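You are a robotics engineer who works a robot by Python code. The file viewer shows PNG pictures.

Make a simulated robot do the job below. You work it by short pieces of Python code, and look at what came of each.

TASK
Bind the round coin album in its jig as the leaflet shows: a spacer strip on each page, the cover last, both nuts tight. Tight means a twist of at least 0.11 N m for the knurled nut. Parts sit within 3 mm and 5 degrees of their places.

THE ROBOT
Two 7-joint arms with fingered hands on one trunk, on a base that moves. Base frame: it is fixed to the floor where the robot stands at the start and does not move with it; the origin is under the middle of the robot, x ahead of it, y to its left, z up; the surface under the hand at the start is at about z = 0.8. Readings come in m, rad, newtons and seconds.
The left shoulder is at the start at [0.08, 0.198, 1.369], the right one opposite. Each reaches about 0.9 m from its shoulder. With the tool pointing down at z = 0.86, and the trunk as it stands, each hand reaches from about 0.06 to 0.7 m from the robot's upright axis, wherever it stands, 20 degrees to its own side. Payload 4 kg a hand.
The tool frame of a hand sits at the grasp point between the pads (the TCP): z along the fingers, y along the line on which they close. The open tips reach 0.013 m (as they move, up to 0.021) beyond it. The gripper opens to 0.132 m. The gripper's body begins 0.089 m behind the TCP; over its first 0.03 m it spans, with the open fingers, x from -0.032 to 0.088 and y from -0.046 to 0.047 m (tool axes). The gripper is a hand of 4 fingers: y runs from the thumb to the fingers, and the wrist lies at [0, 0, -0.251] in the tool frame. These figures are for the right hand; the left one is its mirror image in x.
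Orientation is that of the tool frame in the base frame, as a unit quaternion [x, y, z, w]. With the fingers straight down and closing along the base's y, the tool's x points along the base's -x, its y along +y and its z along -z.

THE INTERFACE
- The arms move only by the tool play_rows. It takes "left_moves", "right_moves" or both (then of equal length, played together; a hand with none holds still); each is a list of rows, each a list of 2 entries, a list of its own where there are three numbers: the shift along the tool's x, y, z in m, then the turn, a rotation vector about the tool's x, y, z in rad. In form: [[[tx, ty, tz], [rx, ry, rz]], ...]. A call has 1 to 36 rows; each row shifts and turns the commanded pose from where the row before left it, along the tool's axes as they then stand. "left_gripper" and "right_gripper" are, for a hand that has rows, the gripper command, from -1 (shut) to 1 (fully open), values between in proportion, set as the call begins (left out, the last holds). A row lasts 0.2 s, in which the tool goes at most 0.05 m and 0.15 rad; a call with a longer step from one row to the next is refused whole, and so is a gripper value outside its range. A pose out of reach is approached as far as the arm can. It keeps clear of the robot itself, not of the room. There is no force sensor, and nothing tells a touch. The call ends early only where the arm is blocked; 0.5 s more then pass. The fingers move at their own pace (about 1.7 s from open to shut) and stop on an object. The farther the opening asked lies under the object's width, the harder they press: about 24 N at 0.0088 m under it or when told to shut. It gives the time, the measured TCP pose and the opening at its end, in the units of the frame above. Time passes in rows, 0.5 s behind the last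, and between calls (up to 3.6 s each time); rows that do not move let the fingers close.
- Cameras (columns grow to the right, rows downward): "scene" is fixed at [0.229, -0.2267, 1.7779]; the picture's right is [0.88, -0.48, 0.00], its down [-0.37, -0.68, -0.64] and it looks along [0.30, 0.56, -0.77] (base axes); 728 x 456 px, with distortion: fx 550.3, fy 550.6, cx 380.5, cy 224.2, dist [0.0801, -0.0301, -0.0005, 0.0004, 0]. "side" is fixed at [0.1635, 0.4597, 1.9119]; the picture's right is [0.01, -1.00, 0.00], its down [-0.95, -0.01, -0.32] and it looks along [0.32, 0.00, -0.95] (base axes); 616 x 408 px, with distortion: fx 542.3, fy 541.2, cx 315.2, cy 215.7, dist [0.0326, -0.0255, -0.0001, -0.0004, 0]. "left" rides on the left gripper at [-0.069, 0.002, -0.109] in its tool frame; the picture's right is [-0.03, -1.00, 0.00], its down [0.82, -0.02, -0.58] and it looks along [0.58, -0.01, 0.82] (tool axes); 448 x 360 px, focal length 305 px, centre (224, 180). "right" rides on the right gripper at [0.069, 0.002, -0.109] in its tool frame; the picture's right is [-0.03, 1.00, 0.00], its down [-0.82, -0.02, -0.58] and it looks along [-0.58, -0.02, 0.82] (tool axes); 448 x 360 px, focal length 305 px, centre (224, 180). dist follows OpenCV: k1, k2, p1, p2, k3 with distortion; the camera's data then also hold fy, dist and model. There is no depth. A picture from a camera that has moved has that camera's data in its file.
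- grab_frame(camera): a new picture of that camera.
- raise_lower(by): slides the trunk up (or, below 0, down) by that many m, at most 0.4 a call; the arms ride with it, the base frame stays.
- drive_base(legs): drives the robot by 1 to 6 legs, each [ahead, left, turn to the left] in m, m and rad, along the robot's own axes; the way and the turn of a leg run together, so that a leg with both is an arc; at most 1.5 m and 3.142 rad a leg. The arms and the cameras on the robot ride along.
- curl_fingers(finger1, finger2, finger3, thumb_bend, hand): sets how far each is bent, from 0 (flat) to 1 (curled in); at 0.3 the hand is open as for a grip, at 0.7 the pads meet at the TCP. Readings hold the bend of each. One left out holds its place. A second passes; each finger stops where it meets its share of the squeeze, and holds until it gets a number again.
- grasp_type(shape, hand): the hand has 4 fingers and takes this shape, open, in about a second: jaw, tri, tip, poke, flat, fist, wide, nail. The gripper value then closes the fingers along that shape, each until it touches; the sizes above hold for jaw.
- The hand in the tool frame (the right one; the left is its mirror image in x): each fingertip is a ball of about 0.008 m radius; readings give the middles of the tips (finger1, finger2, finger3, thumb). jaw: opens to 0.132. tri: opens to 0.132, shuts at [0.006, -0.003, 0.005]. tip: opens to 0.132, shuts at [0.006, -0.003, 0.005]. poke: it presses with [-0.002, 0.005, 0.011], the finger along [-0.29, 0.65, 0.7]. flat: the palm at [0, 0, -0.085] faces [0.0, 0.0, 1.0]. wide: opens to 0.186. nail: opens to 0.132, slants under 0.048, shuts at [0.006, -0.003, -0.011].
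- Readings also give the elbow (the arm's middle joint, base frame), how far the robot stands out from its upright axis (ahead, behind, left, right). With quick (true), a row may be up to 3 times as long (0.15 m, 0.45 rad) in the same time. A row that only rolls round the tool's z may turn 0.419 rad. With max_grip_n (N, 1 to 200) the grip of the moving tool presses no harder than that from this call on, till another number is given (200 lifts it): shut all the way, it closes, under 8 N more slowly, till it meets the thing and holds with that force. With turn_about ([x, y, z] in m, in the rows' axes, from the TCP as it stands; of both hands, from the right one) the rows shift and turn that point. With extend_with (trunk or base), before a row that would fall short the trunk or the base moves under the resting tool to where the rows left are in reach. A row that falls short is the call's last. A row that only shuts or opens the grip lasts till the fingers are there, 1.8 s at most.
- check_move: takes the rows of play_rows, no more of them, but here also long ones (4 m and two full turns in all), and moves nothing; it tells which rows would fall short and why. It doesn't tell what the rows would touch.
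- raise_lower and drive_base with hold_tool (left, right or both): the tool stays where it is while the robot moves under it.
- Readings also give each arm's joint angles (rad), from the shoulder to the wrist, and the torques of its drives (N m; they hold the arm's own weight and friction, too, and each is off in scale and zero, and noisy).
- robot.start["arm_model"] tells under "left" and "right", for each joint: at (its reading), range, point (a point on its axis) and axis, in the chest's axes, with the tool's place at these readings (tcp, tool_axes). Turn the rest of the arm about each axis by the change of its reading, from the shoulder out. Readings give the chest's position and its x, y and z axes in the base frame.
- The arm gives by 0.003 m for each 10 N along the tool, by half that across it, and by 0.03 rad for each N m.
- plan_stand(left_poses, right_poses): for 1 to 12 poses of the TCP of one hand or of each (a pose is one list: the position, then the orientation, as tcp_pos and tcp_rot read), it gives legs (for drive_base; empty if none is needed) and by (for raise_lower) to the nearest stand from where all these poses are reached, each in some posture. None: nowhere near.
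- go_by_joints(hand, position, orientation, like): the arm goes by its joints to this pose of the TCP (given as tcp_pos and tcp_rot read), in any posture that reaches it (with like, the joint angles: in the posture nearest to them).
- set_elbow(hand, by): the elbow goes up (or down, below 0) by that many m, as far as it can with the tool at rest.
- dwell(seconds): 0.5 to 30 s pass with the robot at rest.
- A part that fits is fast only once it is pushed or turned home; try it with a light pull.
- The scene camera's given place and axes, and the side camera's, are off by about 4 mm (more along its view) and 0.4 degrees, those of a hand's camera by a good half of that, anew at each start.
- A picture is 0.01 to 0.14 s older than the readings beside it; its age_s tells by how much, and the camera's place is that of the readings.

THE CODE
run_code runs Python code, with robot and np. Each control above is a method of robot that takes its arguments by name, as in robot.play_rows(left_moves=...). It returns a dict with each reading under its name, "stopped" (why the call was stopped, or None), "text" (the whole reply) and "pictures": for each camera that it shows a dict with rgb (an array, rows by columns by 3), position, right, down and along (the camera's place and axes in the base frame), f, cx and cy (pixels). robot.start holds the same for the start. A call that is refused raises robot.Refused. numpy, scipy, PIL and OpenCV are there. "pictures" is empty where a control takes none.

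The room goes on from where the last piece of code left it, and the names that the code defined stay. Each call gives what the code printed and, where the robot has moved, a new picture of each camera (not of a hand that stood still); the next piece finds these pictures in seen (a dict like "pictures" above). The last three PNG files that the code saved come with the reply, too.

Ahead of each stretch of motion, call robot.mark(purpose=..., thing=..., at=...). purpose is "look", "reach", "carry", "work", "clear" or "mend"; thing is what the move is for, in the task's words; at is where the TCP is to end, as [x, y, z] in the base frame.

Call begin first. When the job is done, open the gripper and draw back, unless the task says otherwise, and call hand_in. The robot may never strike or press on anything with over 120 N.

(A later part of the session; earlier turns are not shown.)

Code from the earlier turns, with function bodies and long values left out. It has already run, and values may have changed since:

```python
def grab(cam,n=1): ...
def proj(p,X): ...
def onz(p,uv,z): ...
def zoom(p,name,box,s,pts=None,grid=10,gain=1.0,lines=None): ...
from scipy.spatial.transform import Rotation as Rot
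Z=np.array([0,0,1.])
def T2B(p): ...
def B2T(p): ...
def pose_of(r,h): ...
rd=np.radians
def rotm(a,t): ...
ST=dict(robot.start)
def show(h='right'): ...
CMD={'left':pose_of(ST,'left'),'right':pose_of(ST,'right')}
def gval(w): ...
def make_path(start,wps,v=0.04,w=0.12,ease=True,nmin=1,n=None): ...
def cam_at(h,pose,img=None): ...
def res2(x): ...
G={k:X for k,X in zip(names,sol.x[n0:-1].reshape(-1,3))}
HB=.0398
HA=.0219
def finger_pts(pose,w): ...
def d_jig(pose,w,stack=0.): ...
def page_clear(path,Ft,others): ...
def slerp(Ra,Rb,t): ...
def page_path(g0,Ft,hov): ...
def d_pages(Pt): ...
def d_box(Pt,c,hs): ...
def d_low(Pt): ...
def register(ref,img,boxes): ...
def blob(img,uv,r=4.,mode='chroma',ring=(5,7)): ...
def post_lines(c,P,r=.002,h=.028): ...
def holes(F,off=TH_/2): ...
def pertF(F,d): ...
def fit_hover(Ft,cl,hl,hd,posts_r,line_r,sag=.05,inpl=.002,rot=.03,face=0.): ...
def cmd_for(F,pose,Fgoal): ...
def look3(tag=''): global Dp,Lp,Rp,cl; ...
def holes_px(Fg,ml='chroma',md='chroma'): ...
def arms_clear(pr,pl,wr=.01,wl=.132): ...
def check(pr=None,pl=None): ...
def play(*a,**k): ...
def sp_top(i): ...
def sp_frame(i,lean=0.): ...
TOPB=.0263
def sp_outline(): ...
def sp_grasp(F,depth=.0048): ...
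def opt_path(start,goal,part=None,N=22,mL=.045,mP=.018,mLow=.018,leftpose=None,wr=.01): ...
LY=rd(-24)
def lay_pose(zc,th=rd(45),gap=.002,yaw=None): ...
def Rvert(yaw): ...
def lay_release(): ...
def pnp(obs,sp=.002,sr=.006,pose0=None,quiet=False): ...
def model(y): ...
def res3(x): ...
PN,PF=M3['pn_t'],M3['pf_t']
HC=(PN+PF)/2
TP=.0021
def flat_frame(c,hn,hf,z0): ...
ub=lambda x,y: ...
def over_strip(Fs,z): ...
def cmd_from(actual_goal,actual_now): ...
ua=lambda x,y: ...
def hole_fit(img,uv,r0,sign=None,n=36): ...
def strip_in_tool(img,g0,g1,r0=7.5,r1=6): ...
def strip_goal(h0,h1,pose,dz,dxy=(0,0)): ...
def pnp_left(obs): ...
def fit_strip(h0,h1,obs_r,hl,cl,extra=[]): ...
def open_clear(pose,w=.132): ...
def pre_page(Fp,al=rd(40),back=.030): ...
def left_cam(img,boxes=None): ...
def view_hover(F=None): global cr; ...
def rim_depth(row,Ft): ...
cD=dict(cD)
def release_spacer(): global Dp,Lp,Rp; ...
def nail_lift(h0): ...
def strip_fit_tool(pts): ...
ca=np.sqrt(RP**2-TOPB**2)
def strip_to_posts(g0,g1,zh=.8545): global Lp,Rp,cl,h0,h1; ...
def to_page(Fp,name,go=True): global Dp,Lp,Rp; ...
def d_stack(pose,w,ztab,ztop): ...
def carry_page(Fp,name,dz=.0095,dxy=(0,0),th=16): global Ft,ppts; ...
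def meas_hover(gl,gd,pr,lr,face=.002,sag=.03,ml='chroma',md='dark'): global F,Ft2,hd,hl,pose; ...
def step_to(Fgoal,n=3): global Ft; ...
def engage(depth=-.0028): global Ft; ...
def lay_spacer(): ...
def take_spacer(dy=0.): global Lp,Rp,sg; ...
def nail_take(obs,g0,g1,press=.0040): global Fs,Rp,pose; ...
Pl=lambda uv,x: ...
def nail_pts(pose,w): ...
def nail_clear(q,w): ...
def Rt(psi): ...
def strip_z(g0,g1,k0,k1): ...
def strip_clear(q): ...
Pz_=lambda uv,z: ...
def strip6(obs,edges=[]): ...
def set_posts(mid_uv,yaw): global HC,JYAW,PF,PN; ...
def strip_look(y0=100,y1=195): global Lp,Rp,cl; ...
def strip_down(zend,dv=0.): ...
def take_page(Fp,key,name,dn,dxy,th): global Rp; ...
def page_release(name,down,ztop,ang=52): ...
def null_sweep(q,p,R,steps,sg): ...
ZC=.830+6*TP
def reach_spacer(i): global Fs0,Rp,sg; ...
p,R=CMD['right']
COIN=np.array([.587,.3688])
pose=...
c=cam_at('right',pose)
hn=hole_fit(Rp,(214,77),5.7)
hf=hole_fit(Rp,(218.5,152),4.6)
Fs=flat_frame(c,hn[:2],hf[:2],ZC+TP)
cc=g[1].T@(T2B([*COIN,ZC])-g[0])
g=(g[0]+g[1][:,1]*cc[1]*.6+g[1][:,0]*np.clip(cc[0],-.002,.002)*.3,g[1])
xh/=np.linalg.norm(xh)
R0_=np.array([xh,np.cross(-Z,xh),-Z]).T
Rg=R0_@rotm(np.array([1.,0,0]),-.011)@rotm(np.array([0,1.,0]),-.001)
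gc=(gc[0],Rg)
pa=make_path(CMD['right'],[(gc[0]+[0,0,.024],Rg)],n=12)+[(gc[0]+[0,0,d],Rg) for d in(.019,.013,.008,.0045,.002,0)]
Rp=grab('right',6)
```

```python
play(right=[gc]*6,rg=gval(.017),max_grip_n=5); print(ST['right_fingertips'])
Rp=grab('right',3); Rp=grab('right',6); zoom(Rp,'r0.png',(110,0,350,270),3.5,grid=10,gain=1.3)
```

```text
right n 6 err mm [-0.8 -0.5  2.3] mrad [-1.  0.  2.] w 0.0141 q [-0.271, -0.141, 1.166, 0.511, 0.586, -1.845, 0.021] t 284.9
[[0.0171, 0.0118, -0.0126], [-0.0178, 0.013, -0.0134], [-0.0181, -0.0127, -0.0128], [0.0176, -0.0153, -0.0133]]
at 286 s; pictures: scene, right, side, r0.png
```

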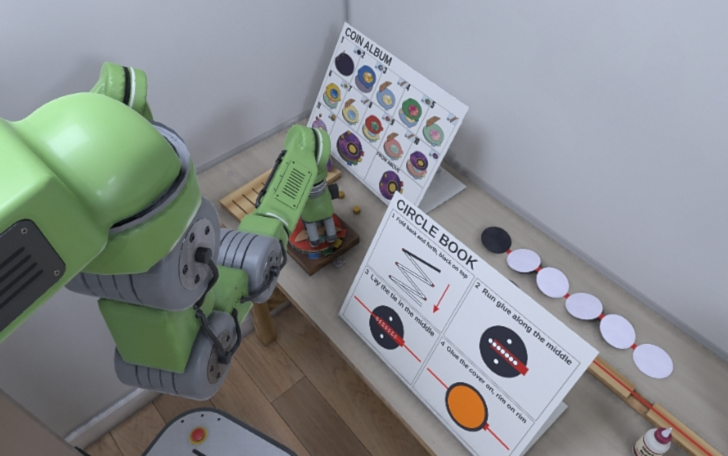

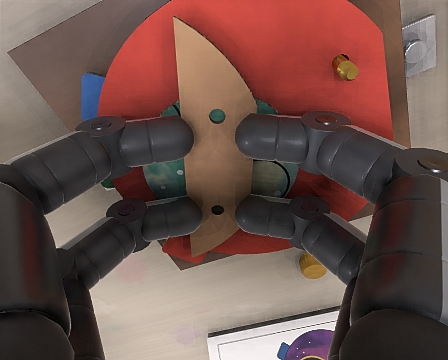

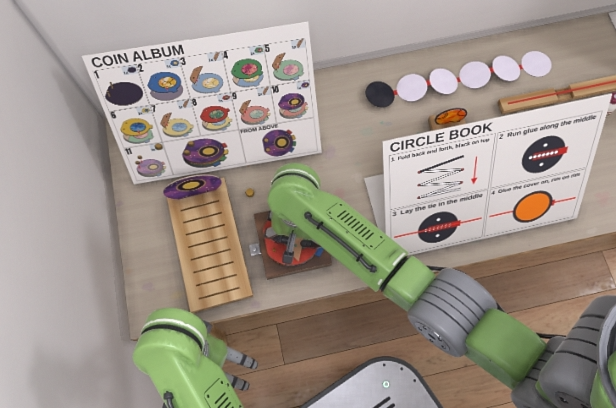

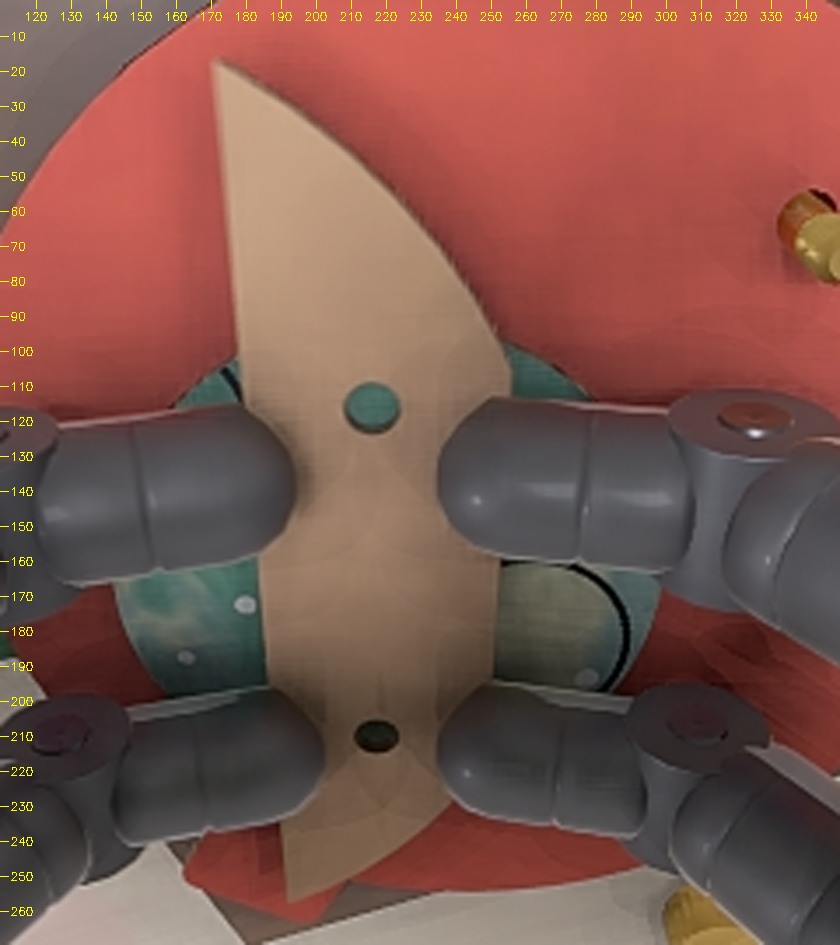

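```python
Rp=grab('right',8); Lp=grab('left',12); cl=left_cam(Lp)
zoom(Rp,'r0.png',(150,0,290,270),4.5,grid=10,gain=1.5); zoom(Lp,'l.png',(135,275,225,340),11,grid=5,gain=1.5)
r=robot.grab_frame(camera='right'); print([l for l in r['text'].split('\n') if 'right_' in l][:8])
```

```text
left reg [[0.72, -0.37, 0.22], [0.12, 0.04, 0.31], [0.2, -0.22, 0.27], [4.97, -1.32, 1.16]]
[]
at 293 s; pictures: r0.png, l.png
```

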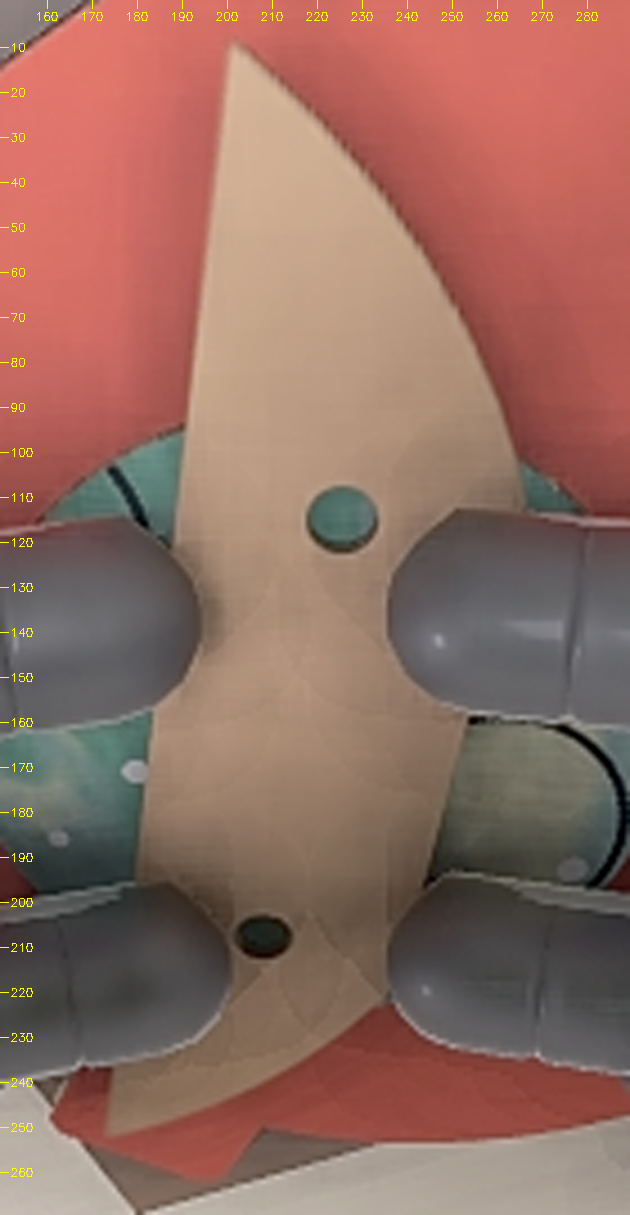

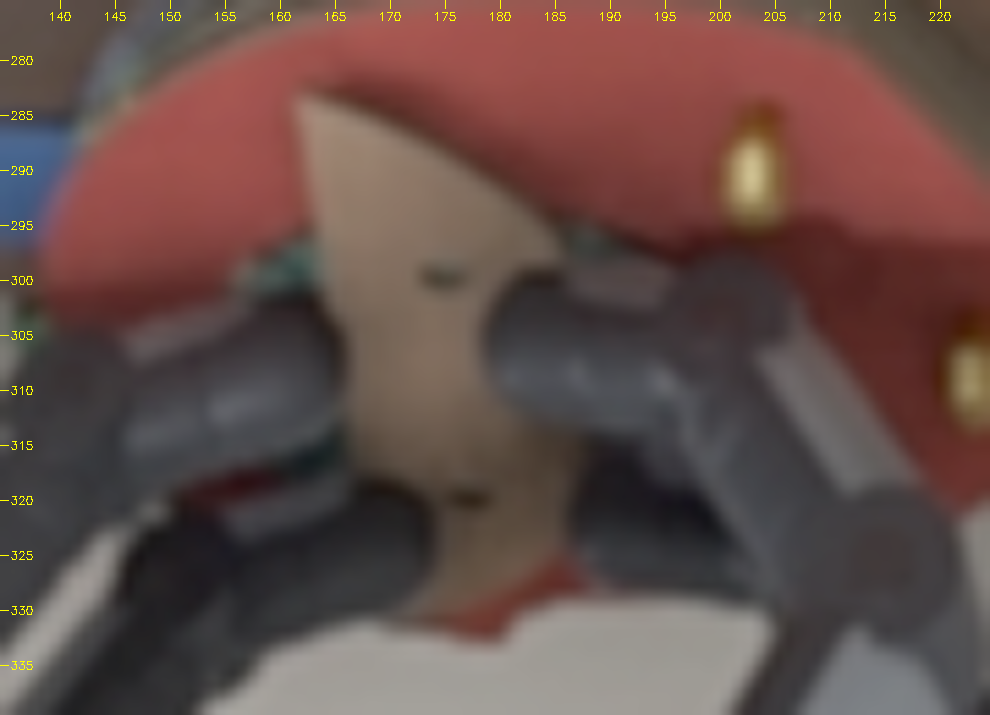

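```python
p,R=CMD['right']
robot.mark(purpose='mend',thing='spacer strip',at=(p+[0,0,.014]).tolist())
play(right=[(p+[0,0,d],R) for d in(.005,.010,.014)]); show(); print(ST['right_fingertips'])
Rp=grab('right',6); Lp=grab('left',8); c=cam_at('right',CMD['right'])
zoom(Rp,'r0.png',(0,0,448,290),2.5,grid=10,gain=1.3,pts=proj(c,[PN,PF,G['j_nr'],G['j_fr'],G['screw']])); zoom(Lp,'l.png',(135,270,240,345),10,grid=5,gain=1.5)
```

```text
right n 3 err mm [-0.3 -1.5  0.9] mrad [-4. -3. -0.] w 0.0162 q [-0.271, -0.157, 1.208, 0.494, 0.592, -1.859, 0.028] t 294.4
right t 294.4 tcp [0.585  0.3673 0.8513] z [ 0.008  0.006 -1.   ] x [-0.922  0.386 -0.005] w 0.0162 q [-0.271, -0.157, 1.208, 0.494, 0.592, -1.859, 0.028]
[[0.0173, 0.0148, -0.0113], [-0.0183, 0.015, -0.0114], [-0.0184, -0.0162, -0.011], [0.0184, -0.0158, -0.0107]]
at 294 s; pictures: scene, right, side, r0.png, l.png
```

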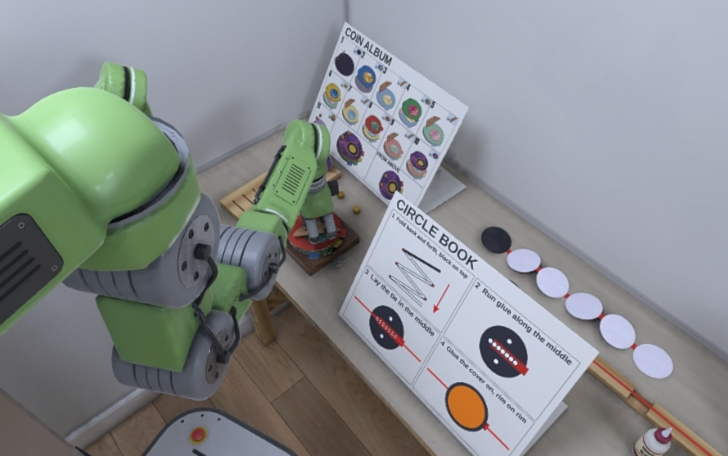

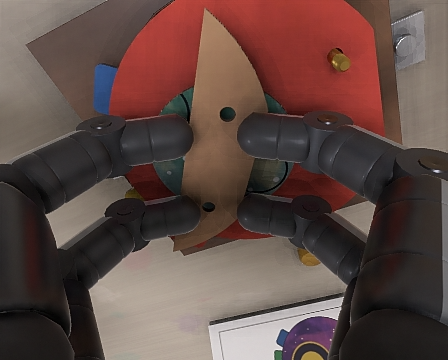

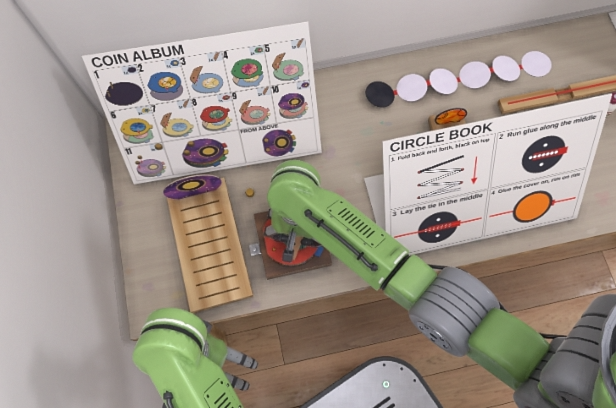

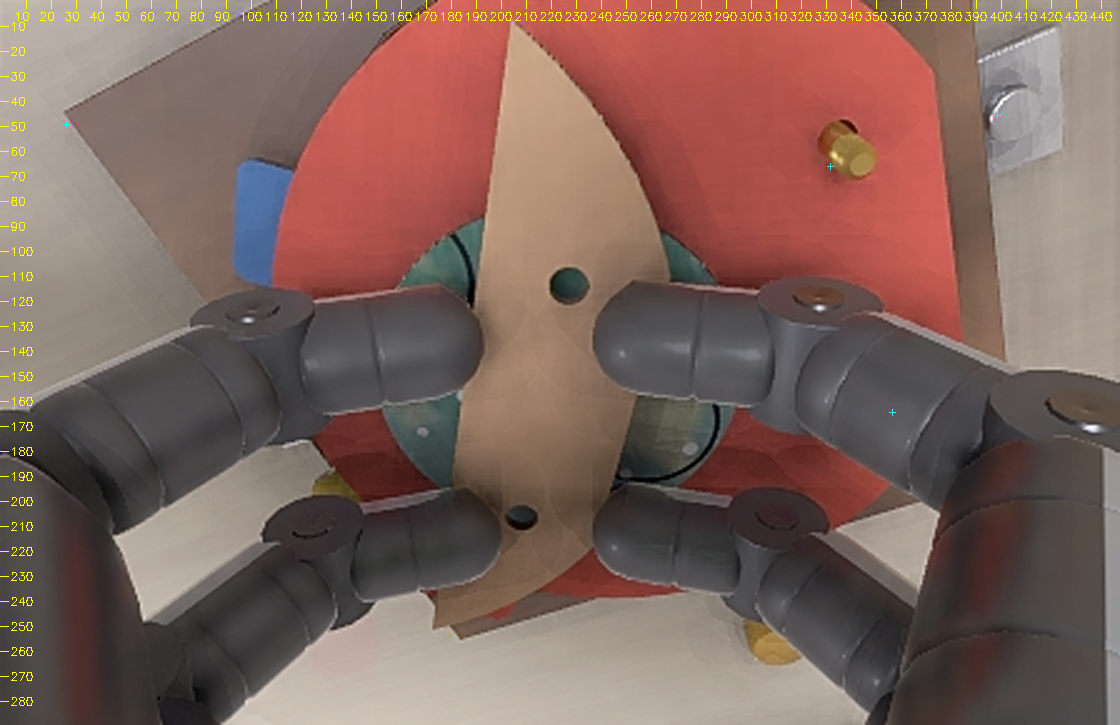

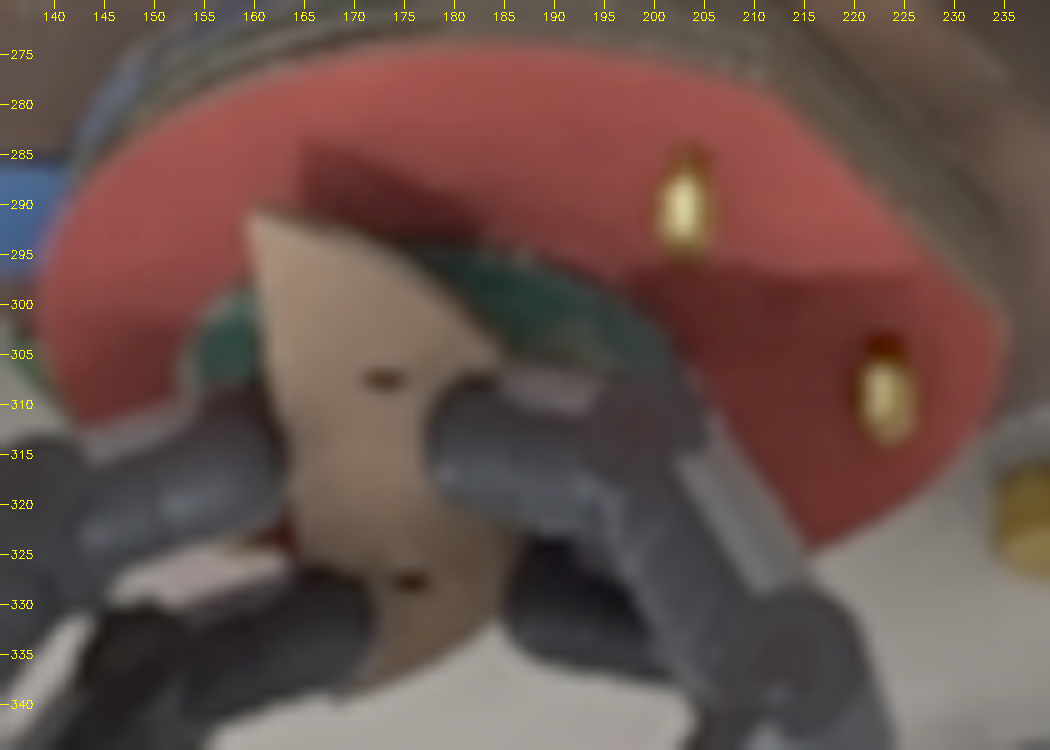

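```python
a0=hole_fit(Rp,(227,113.7),7.6); a1=hole_fit(Rp,(208.3,206.5),6.2); print(a0,a1)
H6,x6=strip6([((HA,HB),a0[:2]),((-HA,HB),a1[:2]),((ca,TOPB),(204.2,7.8)),((-ca,TOPB),(173,251))])
cl=left_cam(Lp)
pose=pnp([(G['j_nr'],(24.8,44.2)),(G['j_fr'],(183,255.2)),(G['screw'],(403,45.6))]); c=cam_at('right',pose)
print('near tip',B2T(onz(c,(343.6,64.6),.8539)),'left pred holes',proj(cl,[pose[0]+pose[1]@h for h in H6]))
Dp=grab('side',12)
zoom(Lp,'l.png',(190,275,235,320),18,grid=5,gain=1.2,lines=post_lines(cl,PN,h=.013)+post_lines(cl,PF,h=.013))
zoom(Dp,'d.png',(258,218,288,260),20,grid=5,lines=post_lines(cD,PN,h=.013)+post_lines(cD,PF,h=.013))
zoom(Rp,'r0.png',(160,95,280,240),7,grid=10,gain=1.7)
```

```text
[227.0531 113.8545   7.835    7.4179] [206.98   206.6073   7.8401   4.9934]
[ 2.33  0.12 -5.42] [-1.5 -1.4 11.9] [ 0.2  0.2  1.5 -0.5 -0.4  0.1 -1.3  0.1 -0.5]
[[ 0.0238  0.0046 -0.0049]
 [-0.0191 -0.0044 -0.0059]]
left reg [[-0.29, -0.1, 0.23], [-0.0, -0.12, 0.3], [0.11, -0.4, 0.27], [4.64, -1.69, 1.16]]
pnp mm [ 0.8 -1.7 -1.8] mrad [4. 1. 8.] res px [ 0.5  0.7 -1.2 -0.1  0.3 -0.7]
near tip [0.5654 0.4228 0.8539] left pred holes [[173.6318 305.7893]
 [176.0919 326.2581]]
at 294 s; pictures: l.png, d.png, r0.png
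```

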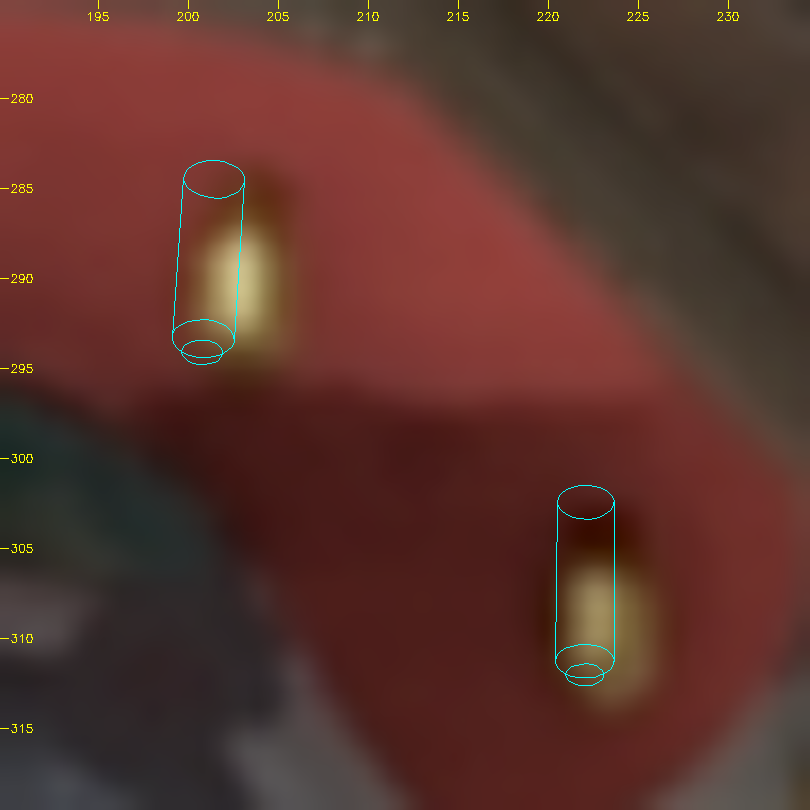

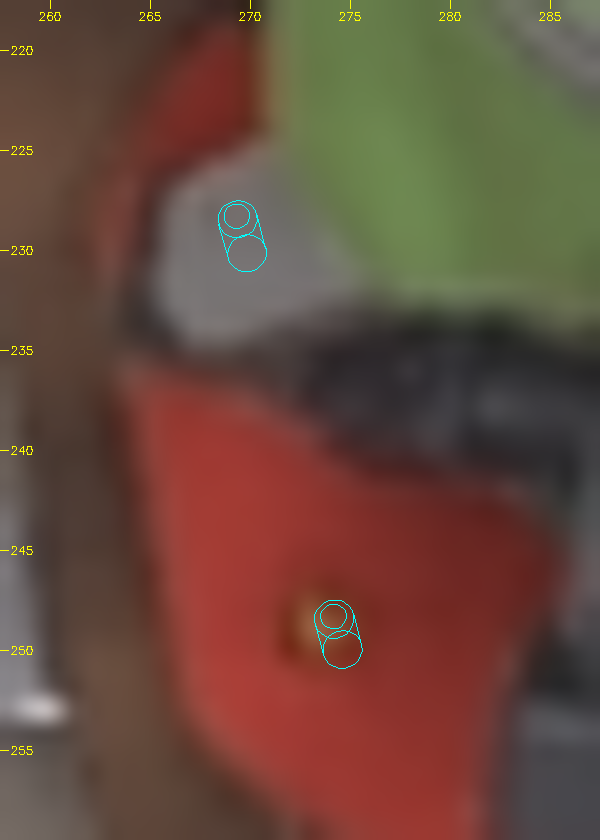

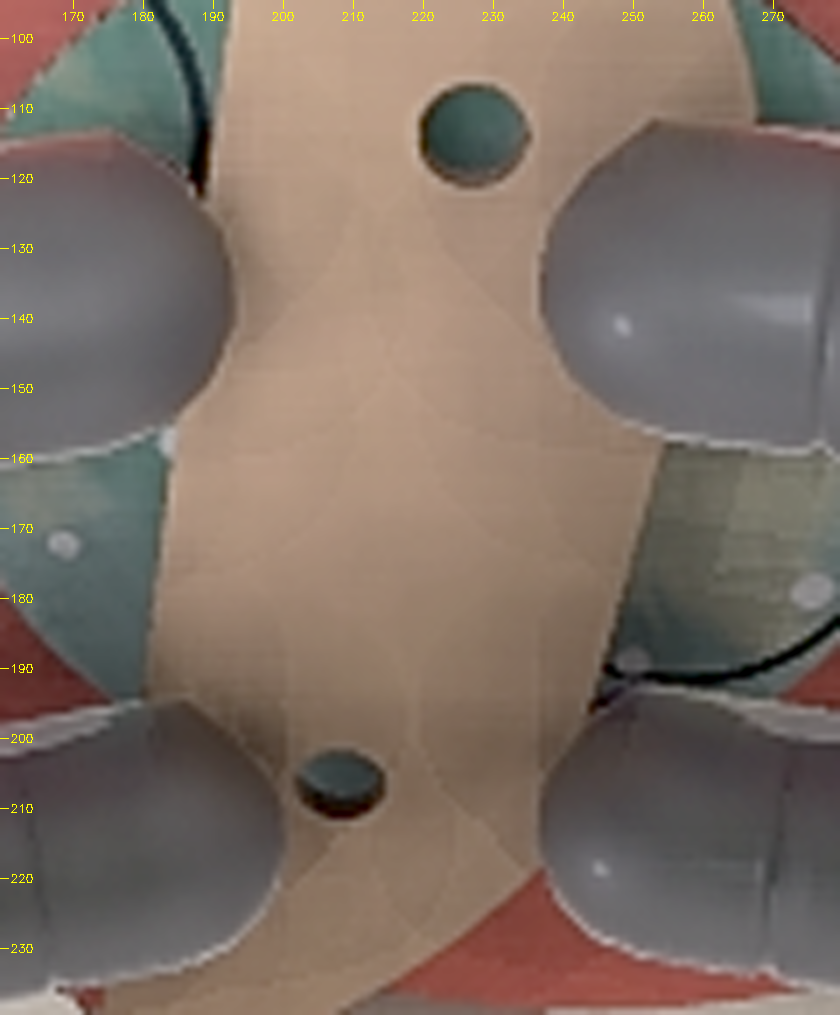

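```python
H6,x6=strip6([((HA,HB),a0[:2]),((-HA,HB),(208.3,206.5)),((ca,TOPB),(204.2,7.8)),((-ca,TOPB),(173,251))]); h0,h1=H6
set_posts((.5873,.4230),.010)
gc=cmd_from(strip_goal(h0,h1,pose,.0035),pose)
xh=gc[1][:,0]*[1,1,0]; xh/=np.linalg.norm(xh); Rg=np.array([xh,np.cross(-Z,xh),-Z]).T@rotm(np.array([1.,0,0]),-.003)@rotm(np.array([0,1.,0]),.008); print(B2T(gc[0]),B2T(Rg[:,0]),B2T(Rg[:,1]))
via=(np.r_[(gc[0]-T2B([0,.036,0]))[:2],.8615],Rg); p,R=CMD['right']
pa=make_path(CMD['right'],[(p+[0,0,.007]+.15*(via[0]-p),slerp(R,Rg,.25)),via],v=.006,w=.09)
if check(pa):
    robot.mark(purpose='carry',thing='spacer strip',at=(HC*[1,1,0]+[0,0,ZC-.003]).tolist())
    play(right=pa); show(); Rp=grab('right',8); Lp=grab('left',12); cl=left_cam(Lp); c=cam_at('right',CMD['right'])
    zoom(Rp,'r.png',(0,0,448,290),2.5,grid=20,gain=1.2,pts=proj(c,[PN,PF,G['j_nr'],G['j_fr'],G['j_fl'],G['screw']]))
    zoom(Lp,'l.png',(190,275,235,320),18,grid=5,gain=1.2,lines=post_lines(cl,PN,h=.013)+post_lines(cl,PF,h=.013))
    print(np.round(proj(c,[PN,PF,G['j_nr'],G['j_fr'],G['j_fl'],G['screw']]),1))
```

```text
[ 2.35  0.27 -5.41] [-1.2 -1.3 11.7] [ 0.4  0.2  0.7 -0.5 -0.4  0.1 -0.7  0.2 -0.4]
[[ 0.0238  0.0047 -0.005 ]
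 [-0.0191 -0.0042 -0.0059]]
[0.5888 0.425  0.8558] [-0.9786 -0.2057  0.008 ] [-0.2057  0.9786  0.003 ]
every row is in reach
right n 8 err mm [ 0.  -1.1 -0.5] mrad [-1.  2.  0.] w 0.0157 q [-0.298, -0.054, 1.126, 0.503, 0.628, -1.925, -0.513] t 296.4
right t 296.4 tcp [0.5888 0.388  0.861 ] z [-0.01  0.   -1.  ] x [-0.979 -0.206  0.01 ] w 0.0157 q [-0.298, -0.054, 1.126, 0.503, 0.628, -1.925, -0.513]
left reg [[-0.06, -0.19, 0.23], [-0.14, -0.02, 0.31], [-0.09, -0.23, 0.26], [5.21, -1.79, 1.13]]
[[307.5 118.1]
 [278.5 200. ]
 [ 46.1 -89.2]
 [ 75.1 201.1]
 [289.1 232.6]
 [341.1 129.9]]
at 296 s; pictures: scene, right, side, r.png, l.png
```

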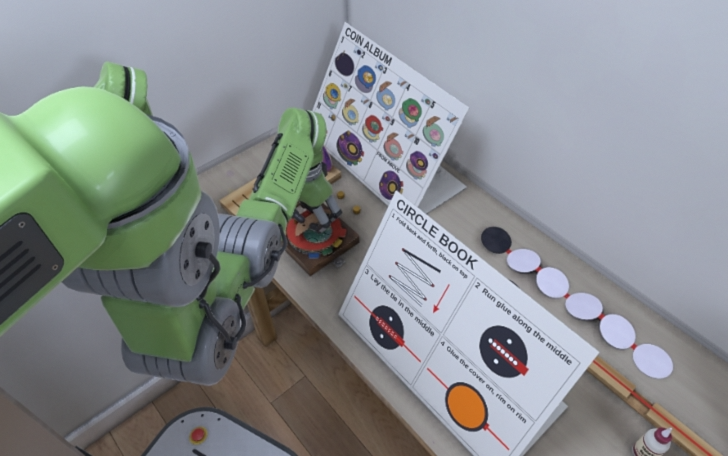

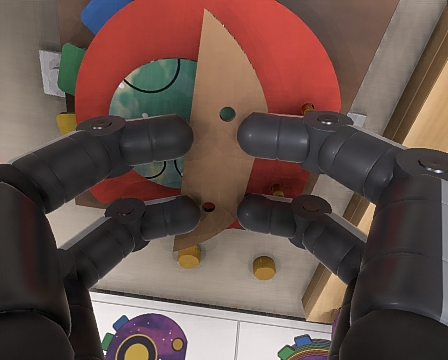

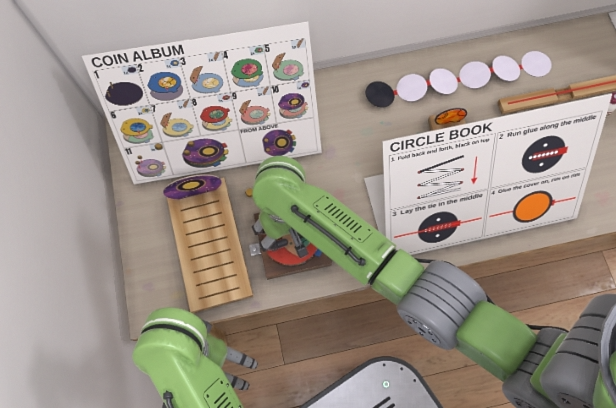

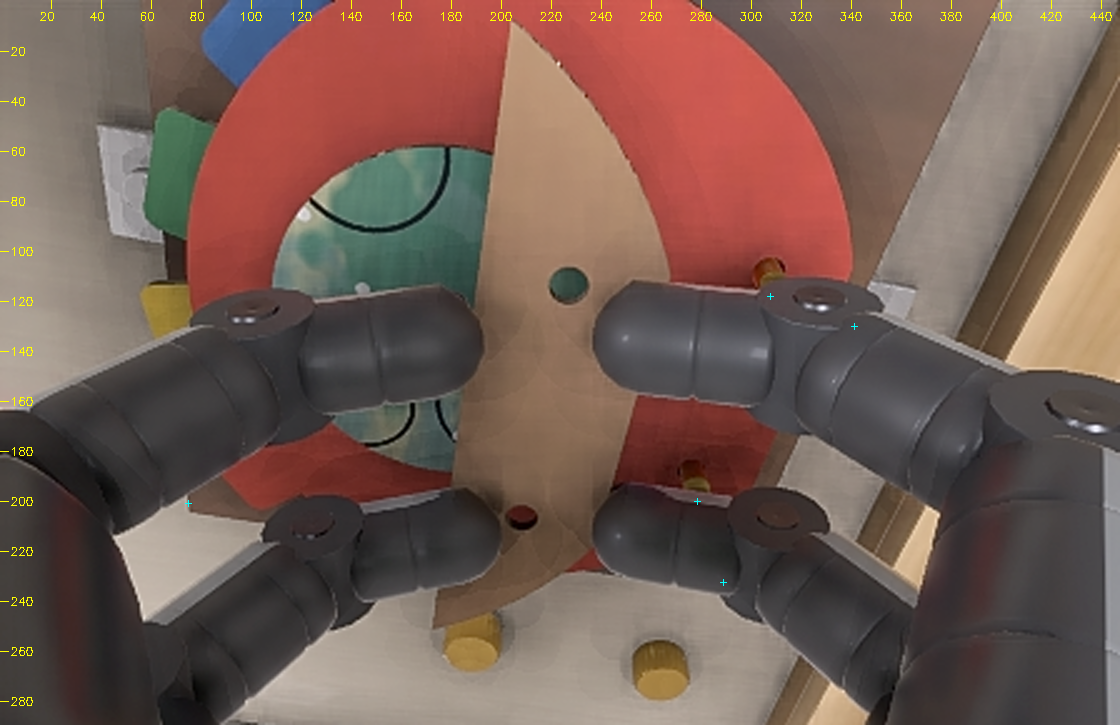

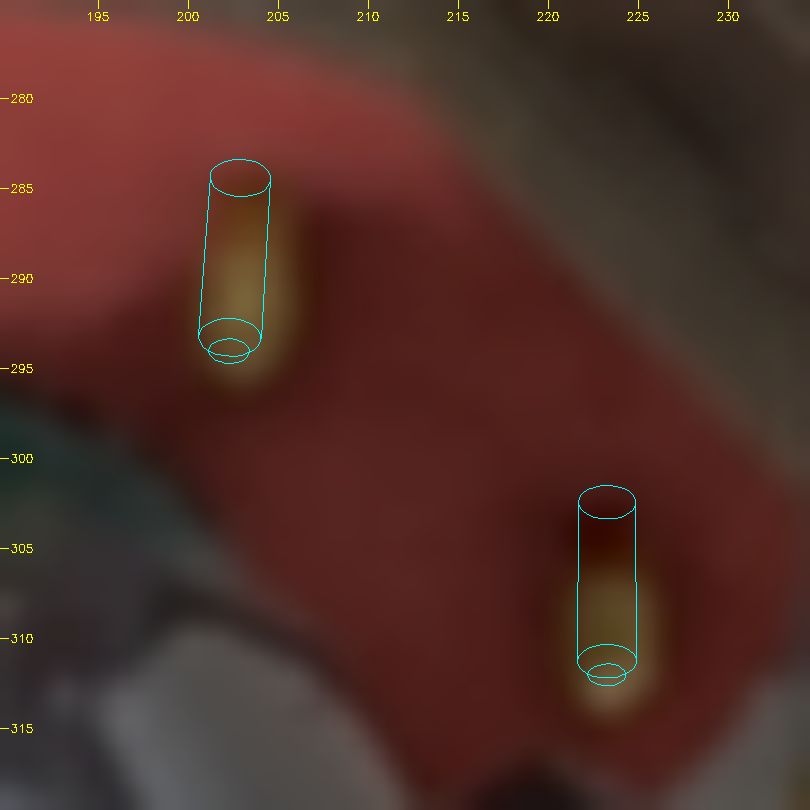

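```python
pose=pnp([(G['j_fr'],(75,203.7)),(T2B([.7149,.4472,.812]),(263.3,270.5))]); c=cam_at('right',pose)
b0,b1=B2T(onz(c,(307,109),.841)),B2T(onz(c,(276.6,188),.841)); print(b0,b1,np.arctan2(b1[1]-b0[1],b1[0]-b0[0]),'nut2',B2T(onz(c,(188,259.7),.812)))
set_posts((.5875,.4233),.000)
gc=cmd_from(strip_goal(h0,h1,pose,.0035),pose); print(B2T(gc[0]))
ang=Rot.from_matrix(gc[1]@CMD['right'][1].T).as_rotvec(); print(ang)
gc=(np.r_[gc[0][:2],.8545],gc[1]); p,R=CMD['right']
pa=make_path(CMD['right'],[(np.r_[(p+.8*(gc[0]-p))[:2],p[2]],slerp(R,gc[1],.9)),(gc[0]+[0,0,.004],gc[1]),gc],v=.010,w=.1)
def strip_look(b0=(205,95),b1=(188,192)):
    global Rp,Lp,cl
    Rp=grab('right',8); Lp=grab('left',12); cl=left_cam(Lp)
    zoom(Rp,'r.png',(*b0,b0[0]+45,b0[1]+40),20,grid=5,gain=1.4); zoom(Rp,'r2.png',(*b1,b1[0]+45,b1[1]+30),20,grid=5,gain=1.6); zoom(Lp,'l.png',(185,272,240,325),16,grid=5,gain=1.6)
if check(pa): play(right=pa); show(); strip_look()
```

```text
pnp mm [-0.6  0.2  0.1] mrad [ 11.  -6. -11.] res px [ 0.2 -0.7 -0.2  0.8]
[0.5661 0.4266 0.841 ] [0.6114 0.4251 0.841 ] -0.03405945016288352 nut2 [0.7107 0.3856 0.812 ]
[0.5904 0.4233 0.854 ]
[-0.      0.      0.0094]
every row is in reach
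right n 5 err mm [-0.  -1.3  0.6] mrad [-5.  4. -1.] w 0.0157 q [-0.354, 0.079, 1.023, 0.435, 0.604, -1.873, -0.49] t 297.9
right t 297.9 tcp [0.5904 0.422  0.8551] z [-0.012 -0.004 -1.   ] x [-0.977 -0.214  0.013] w 0.0157 q [-0.354, 0.079, 1.023, 0.435, 0.604, -1.873, -0.49]
left reg [[0.14, -0.25, 0.25], [-0.17, 0.03, 0.32], [-0.13, -0.21, 0.21], [-2.57, -9.67, 0.95]]
at 298 s; pictures: scene, right, side, r.png, r2.png, l.png
```

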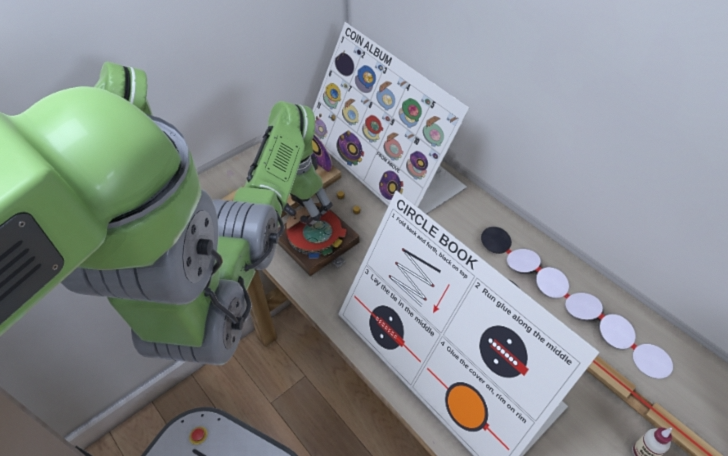

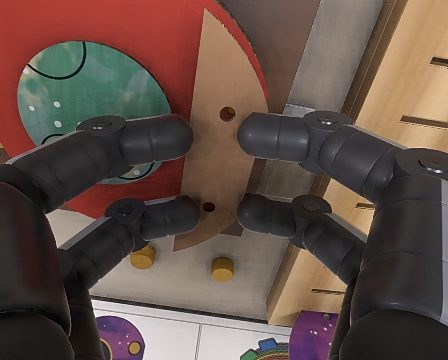

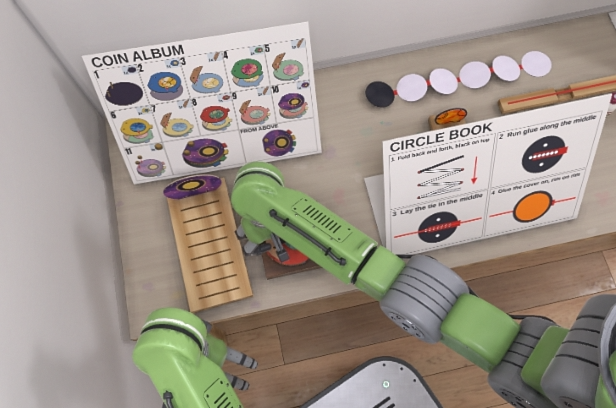

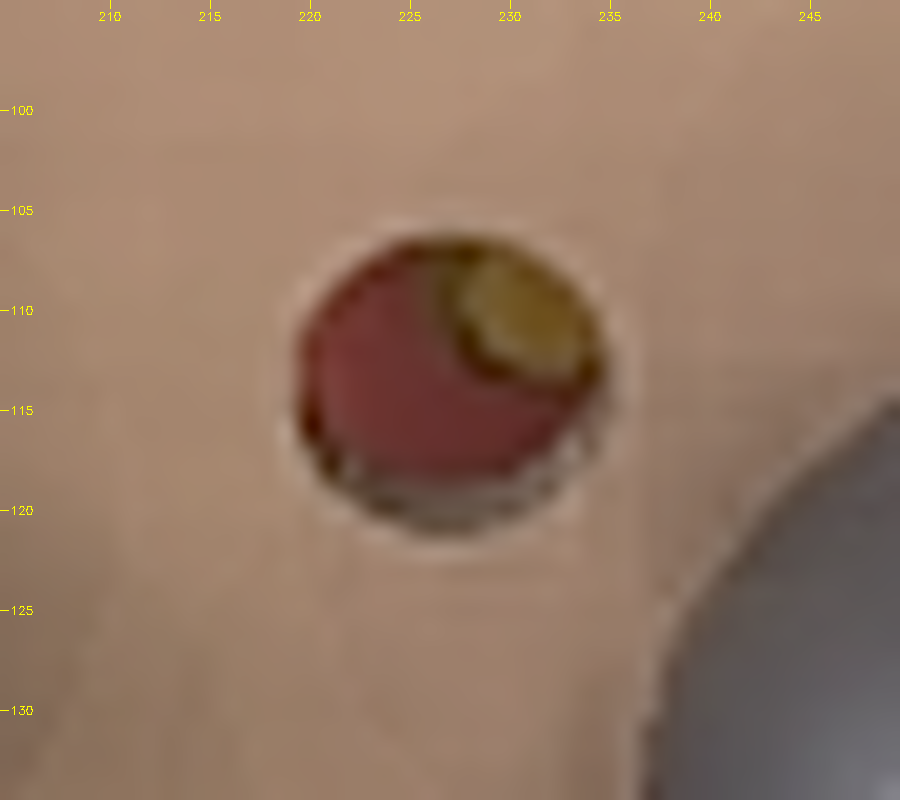

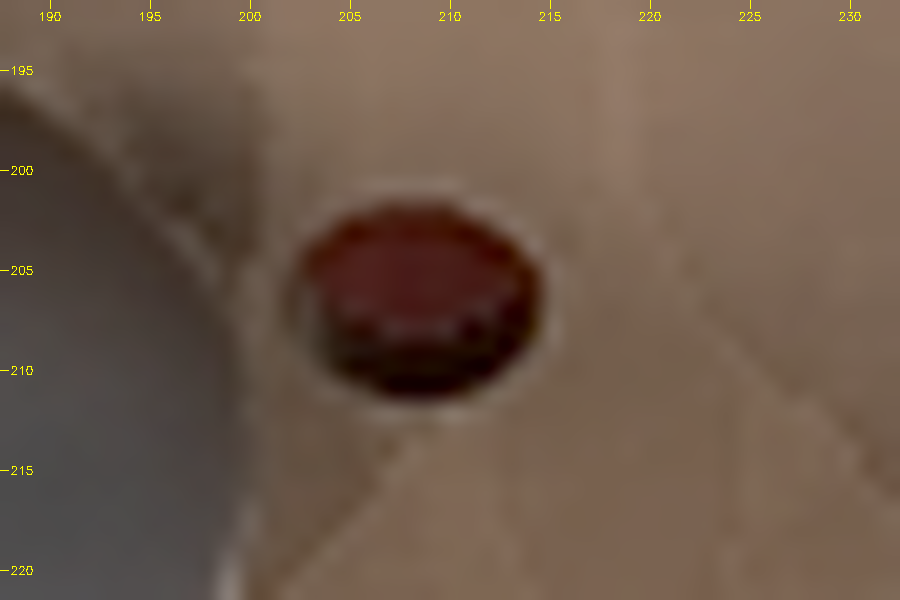

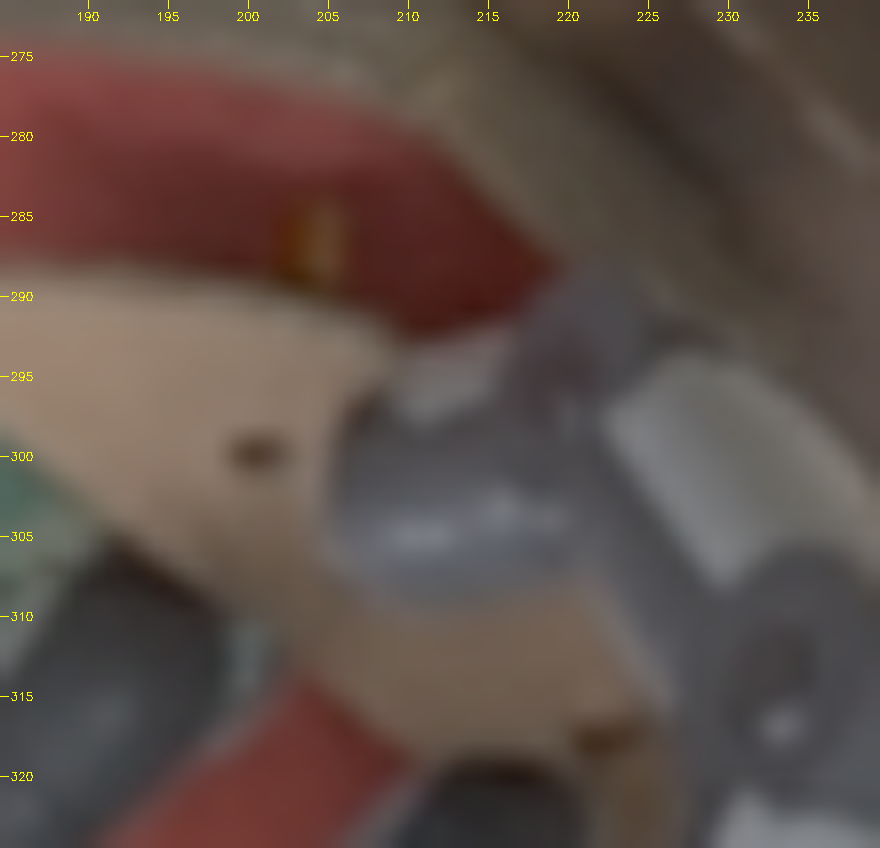

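```python
set_posts((.5875,.4235),-.008); print(proj(cl,[PN,PF]))
pose=fit_strip(h0,h1,[(PN,(231.3,109.4),.3)],[(200.6,299.7),(222,317.5)],cl)
g=strip_goal(h0,h1,pose,.0014); gc=cmd_from(g,pose); print(B2T(gc[0]-CMD['right'][0]),Rot.from_matrix(gc[1]@CMD['right'][1].T).as_rotvec())
gc=(gc[0]-T2B([0,.0005,0]),gc[1])
play(right=make_path(CMD['right'],[gc],n=2)); strip_look()
```

```text
[[202.9207 293.814 ]
 [223.3443 312.0159]]
d [-1.4 -1.   1.3] [ 1.  3. -2.] res [ 0.2  0.3  0.8 -0.4  0.8  0.8]
top of holes - tips mm [-0.75 -1.77  7.16] [-0.76 -0.98  7.58]
[ 0.0008  0.0013 -0.0039] [ 0.     -0.     -0.0178]
right n 2 err mm [-0.2 -1.7 -0.9] mrad [-5.  2.  7.] w 0.0157 q [-0.354, 0.091, 1.005, 0.429, 0.597, -1.861, -0.489] t 298.6
left reg [[-0.07, -0.19, 0.25], [-0.29, 0.06, 0.32], [-0.26, -0.18, 0.22], [-1.38, -12.48, 0.97]]
at 299 s; pictures: scene, right, side, r.png, r2.png, l.png
```

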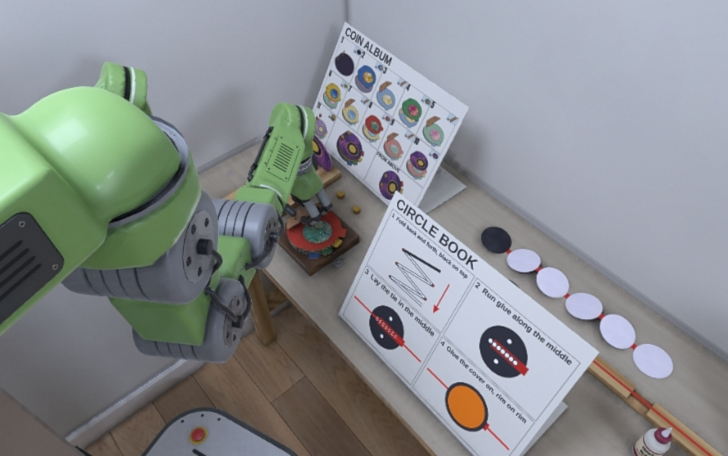

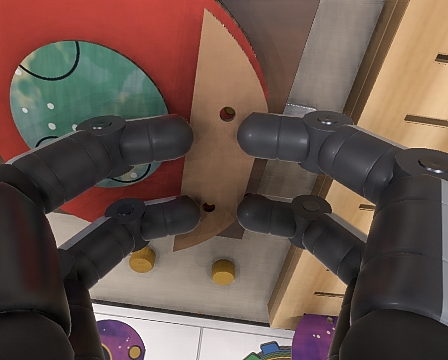

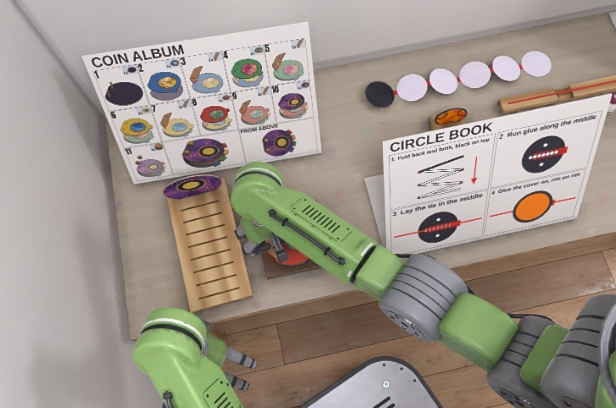

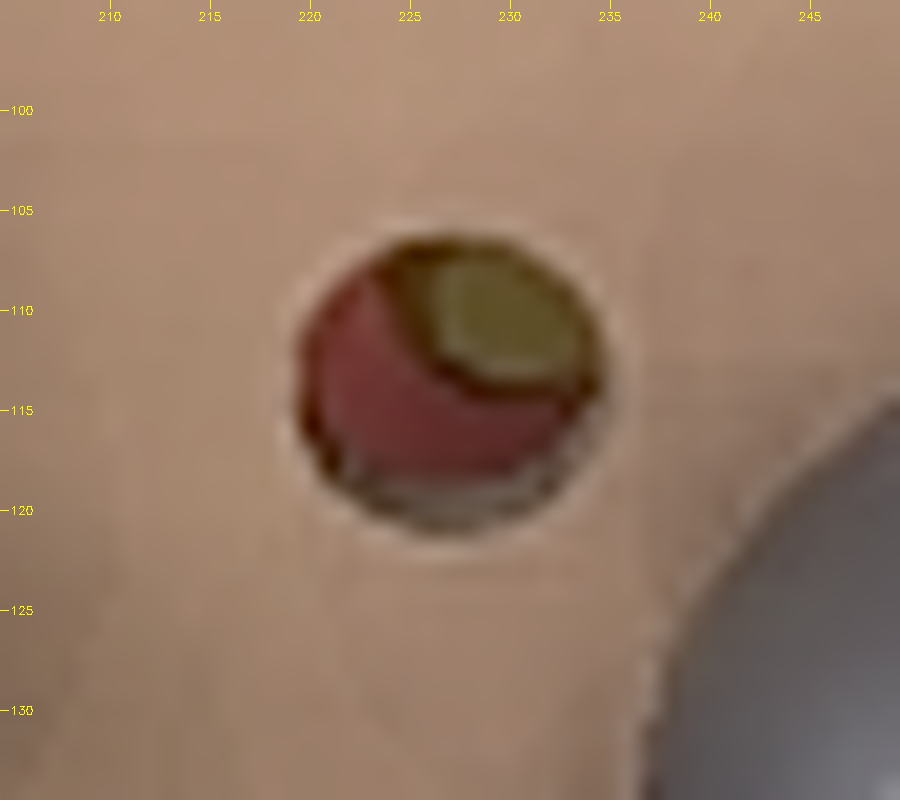

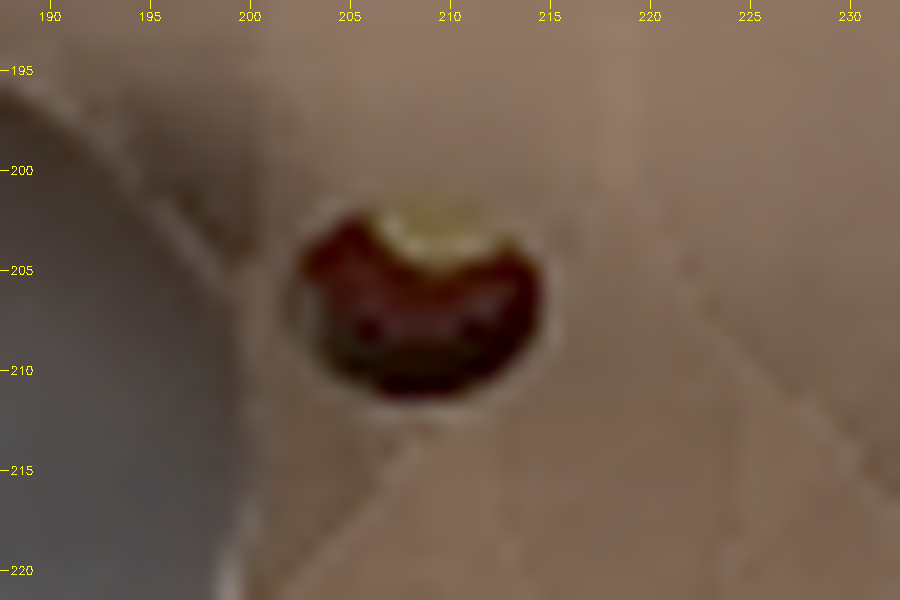

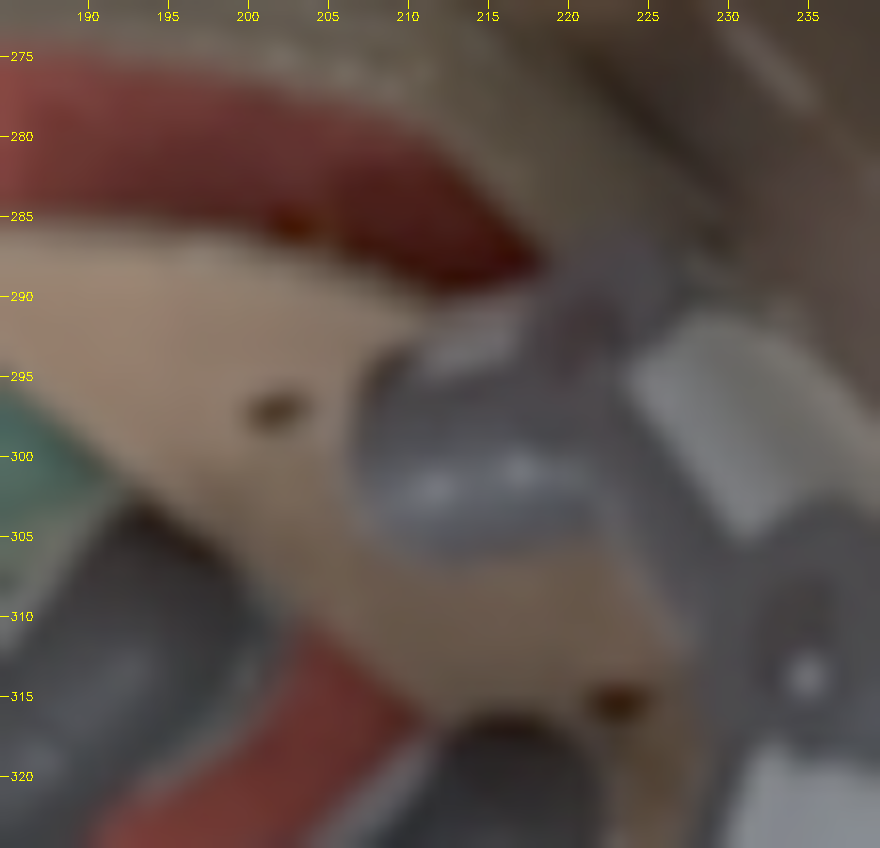

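```python
set_posts((.5875,.4235),-.013)
pose=fit_strip(h0,h1,[(PN,(230.0,109.9),.3),(PF,(209.3,202.3),.4)],[(201.8,296.9),(223.1,315.2)],cl)
g=strip_goal(h0,h1,pose,.0007); gc=cmd_from(g,pose); print(B2T(gc[0]-CMD['right'][0]),Rot.from_matrix(gc[1]@CMD['right'][1].T).as_rotvec())
play(right=make_path(CMD['right'],[gc],n=2)); strip_look()
```

```text
d [-1.  -1.   0.7] [ 1. 13.  8.] res [-0.3  1.3  1.3 -2.6  1.4 -1.   0.2 -1.7]
top of holes - tips mm [ 0.46 -0.86  2.94] [ 0.46 -0.22  2.92]
[-0.0005  0.0005 -0.0001] [-0.      0.     -0.0147]
right n 2 err mm [ 1.5 -1.8 -0.9] mrad [-5.  4.  5.] w 0.0157 q [-0.356, 0.094, 1.004, 0.424, 0.597, -1.859, -0.469] t 299.2
left reg [[0.08, -0.22, 0.25], [-0.29, 0.09, 0.32], [-0.24, -0.14, 0.21], [-0.19, -12.66, 0.95]]
at 299 s; pictures: scene, side, r.png, r2.png, l.png
```

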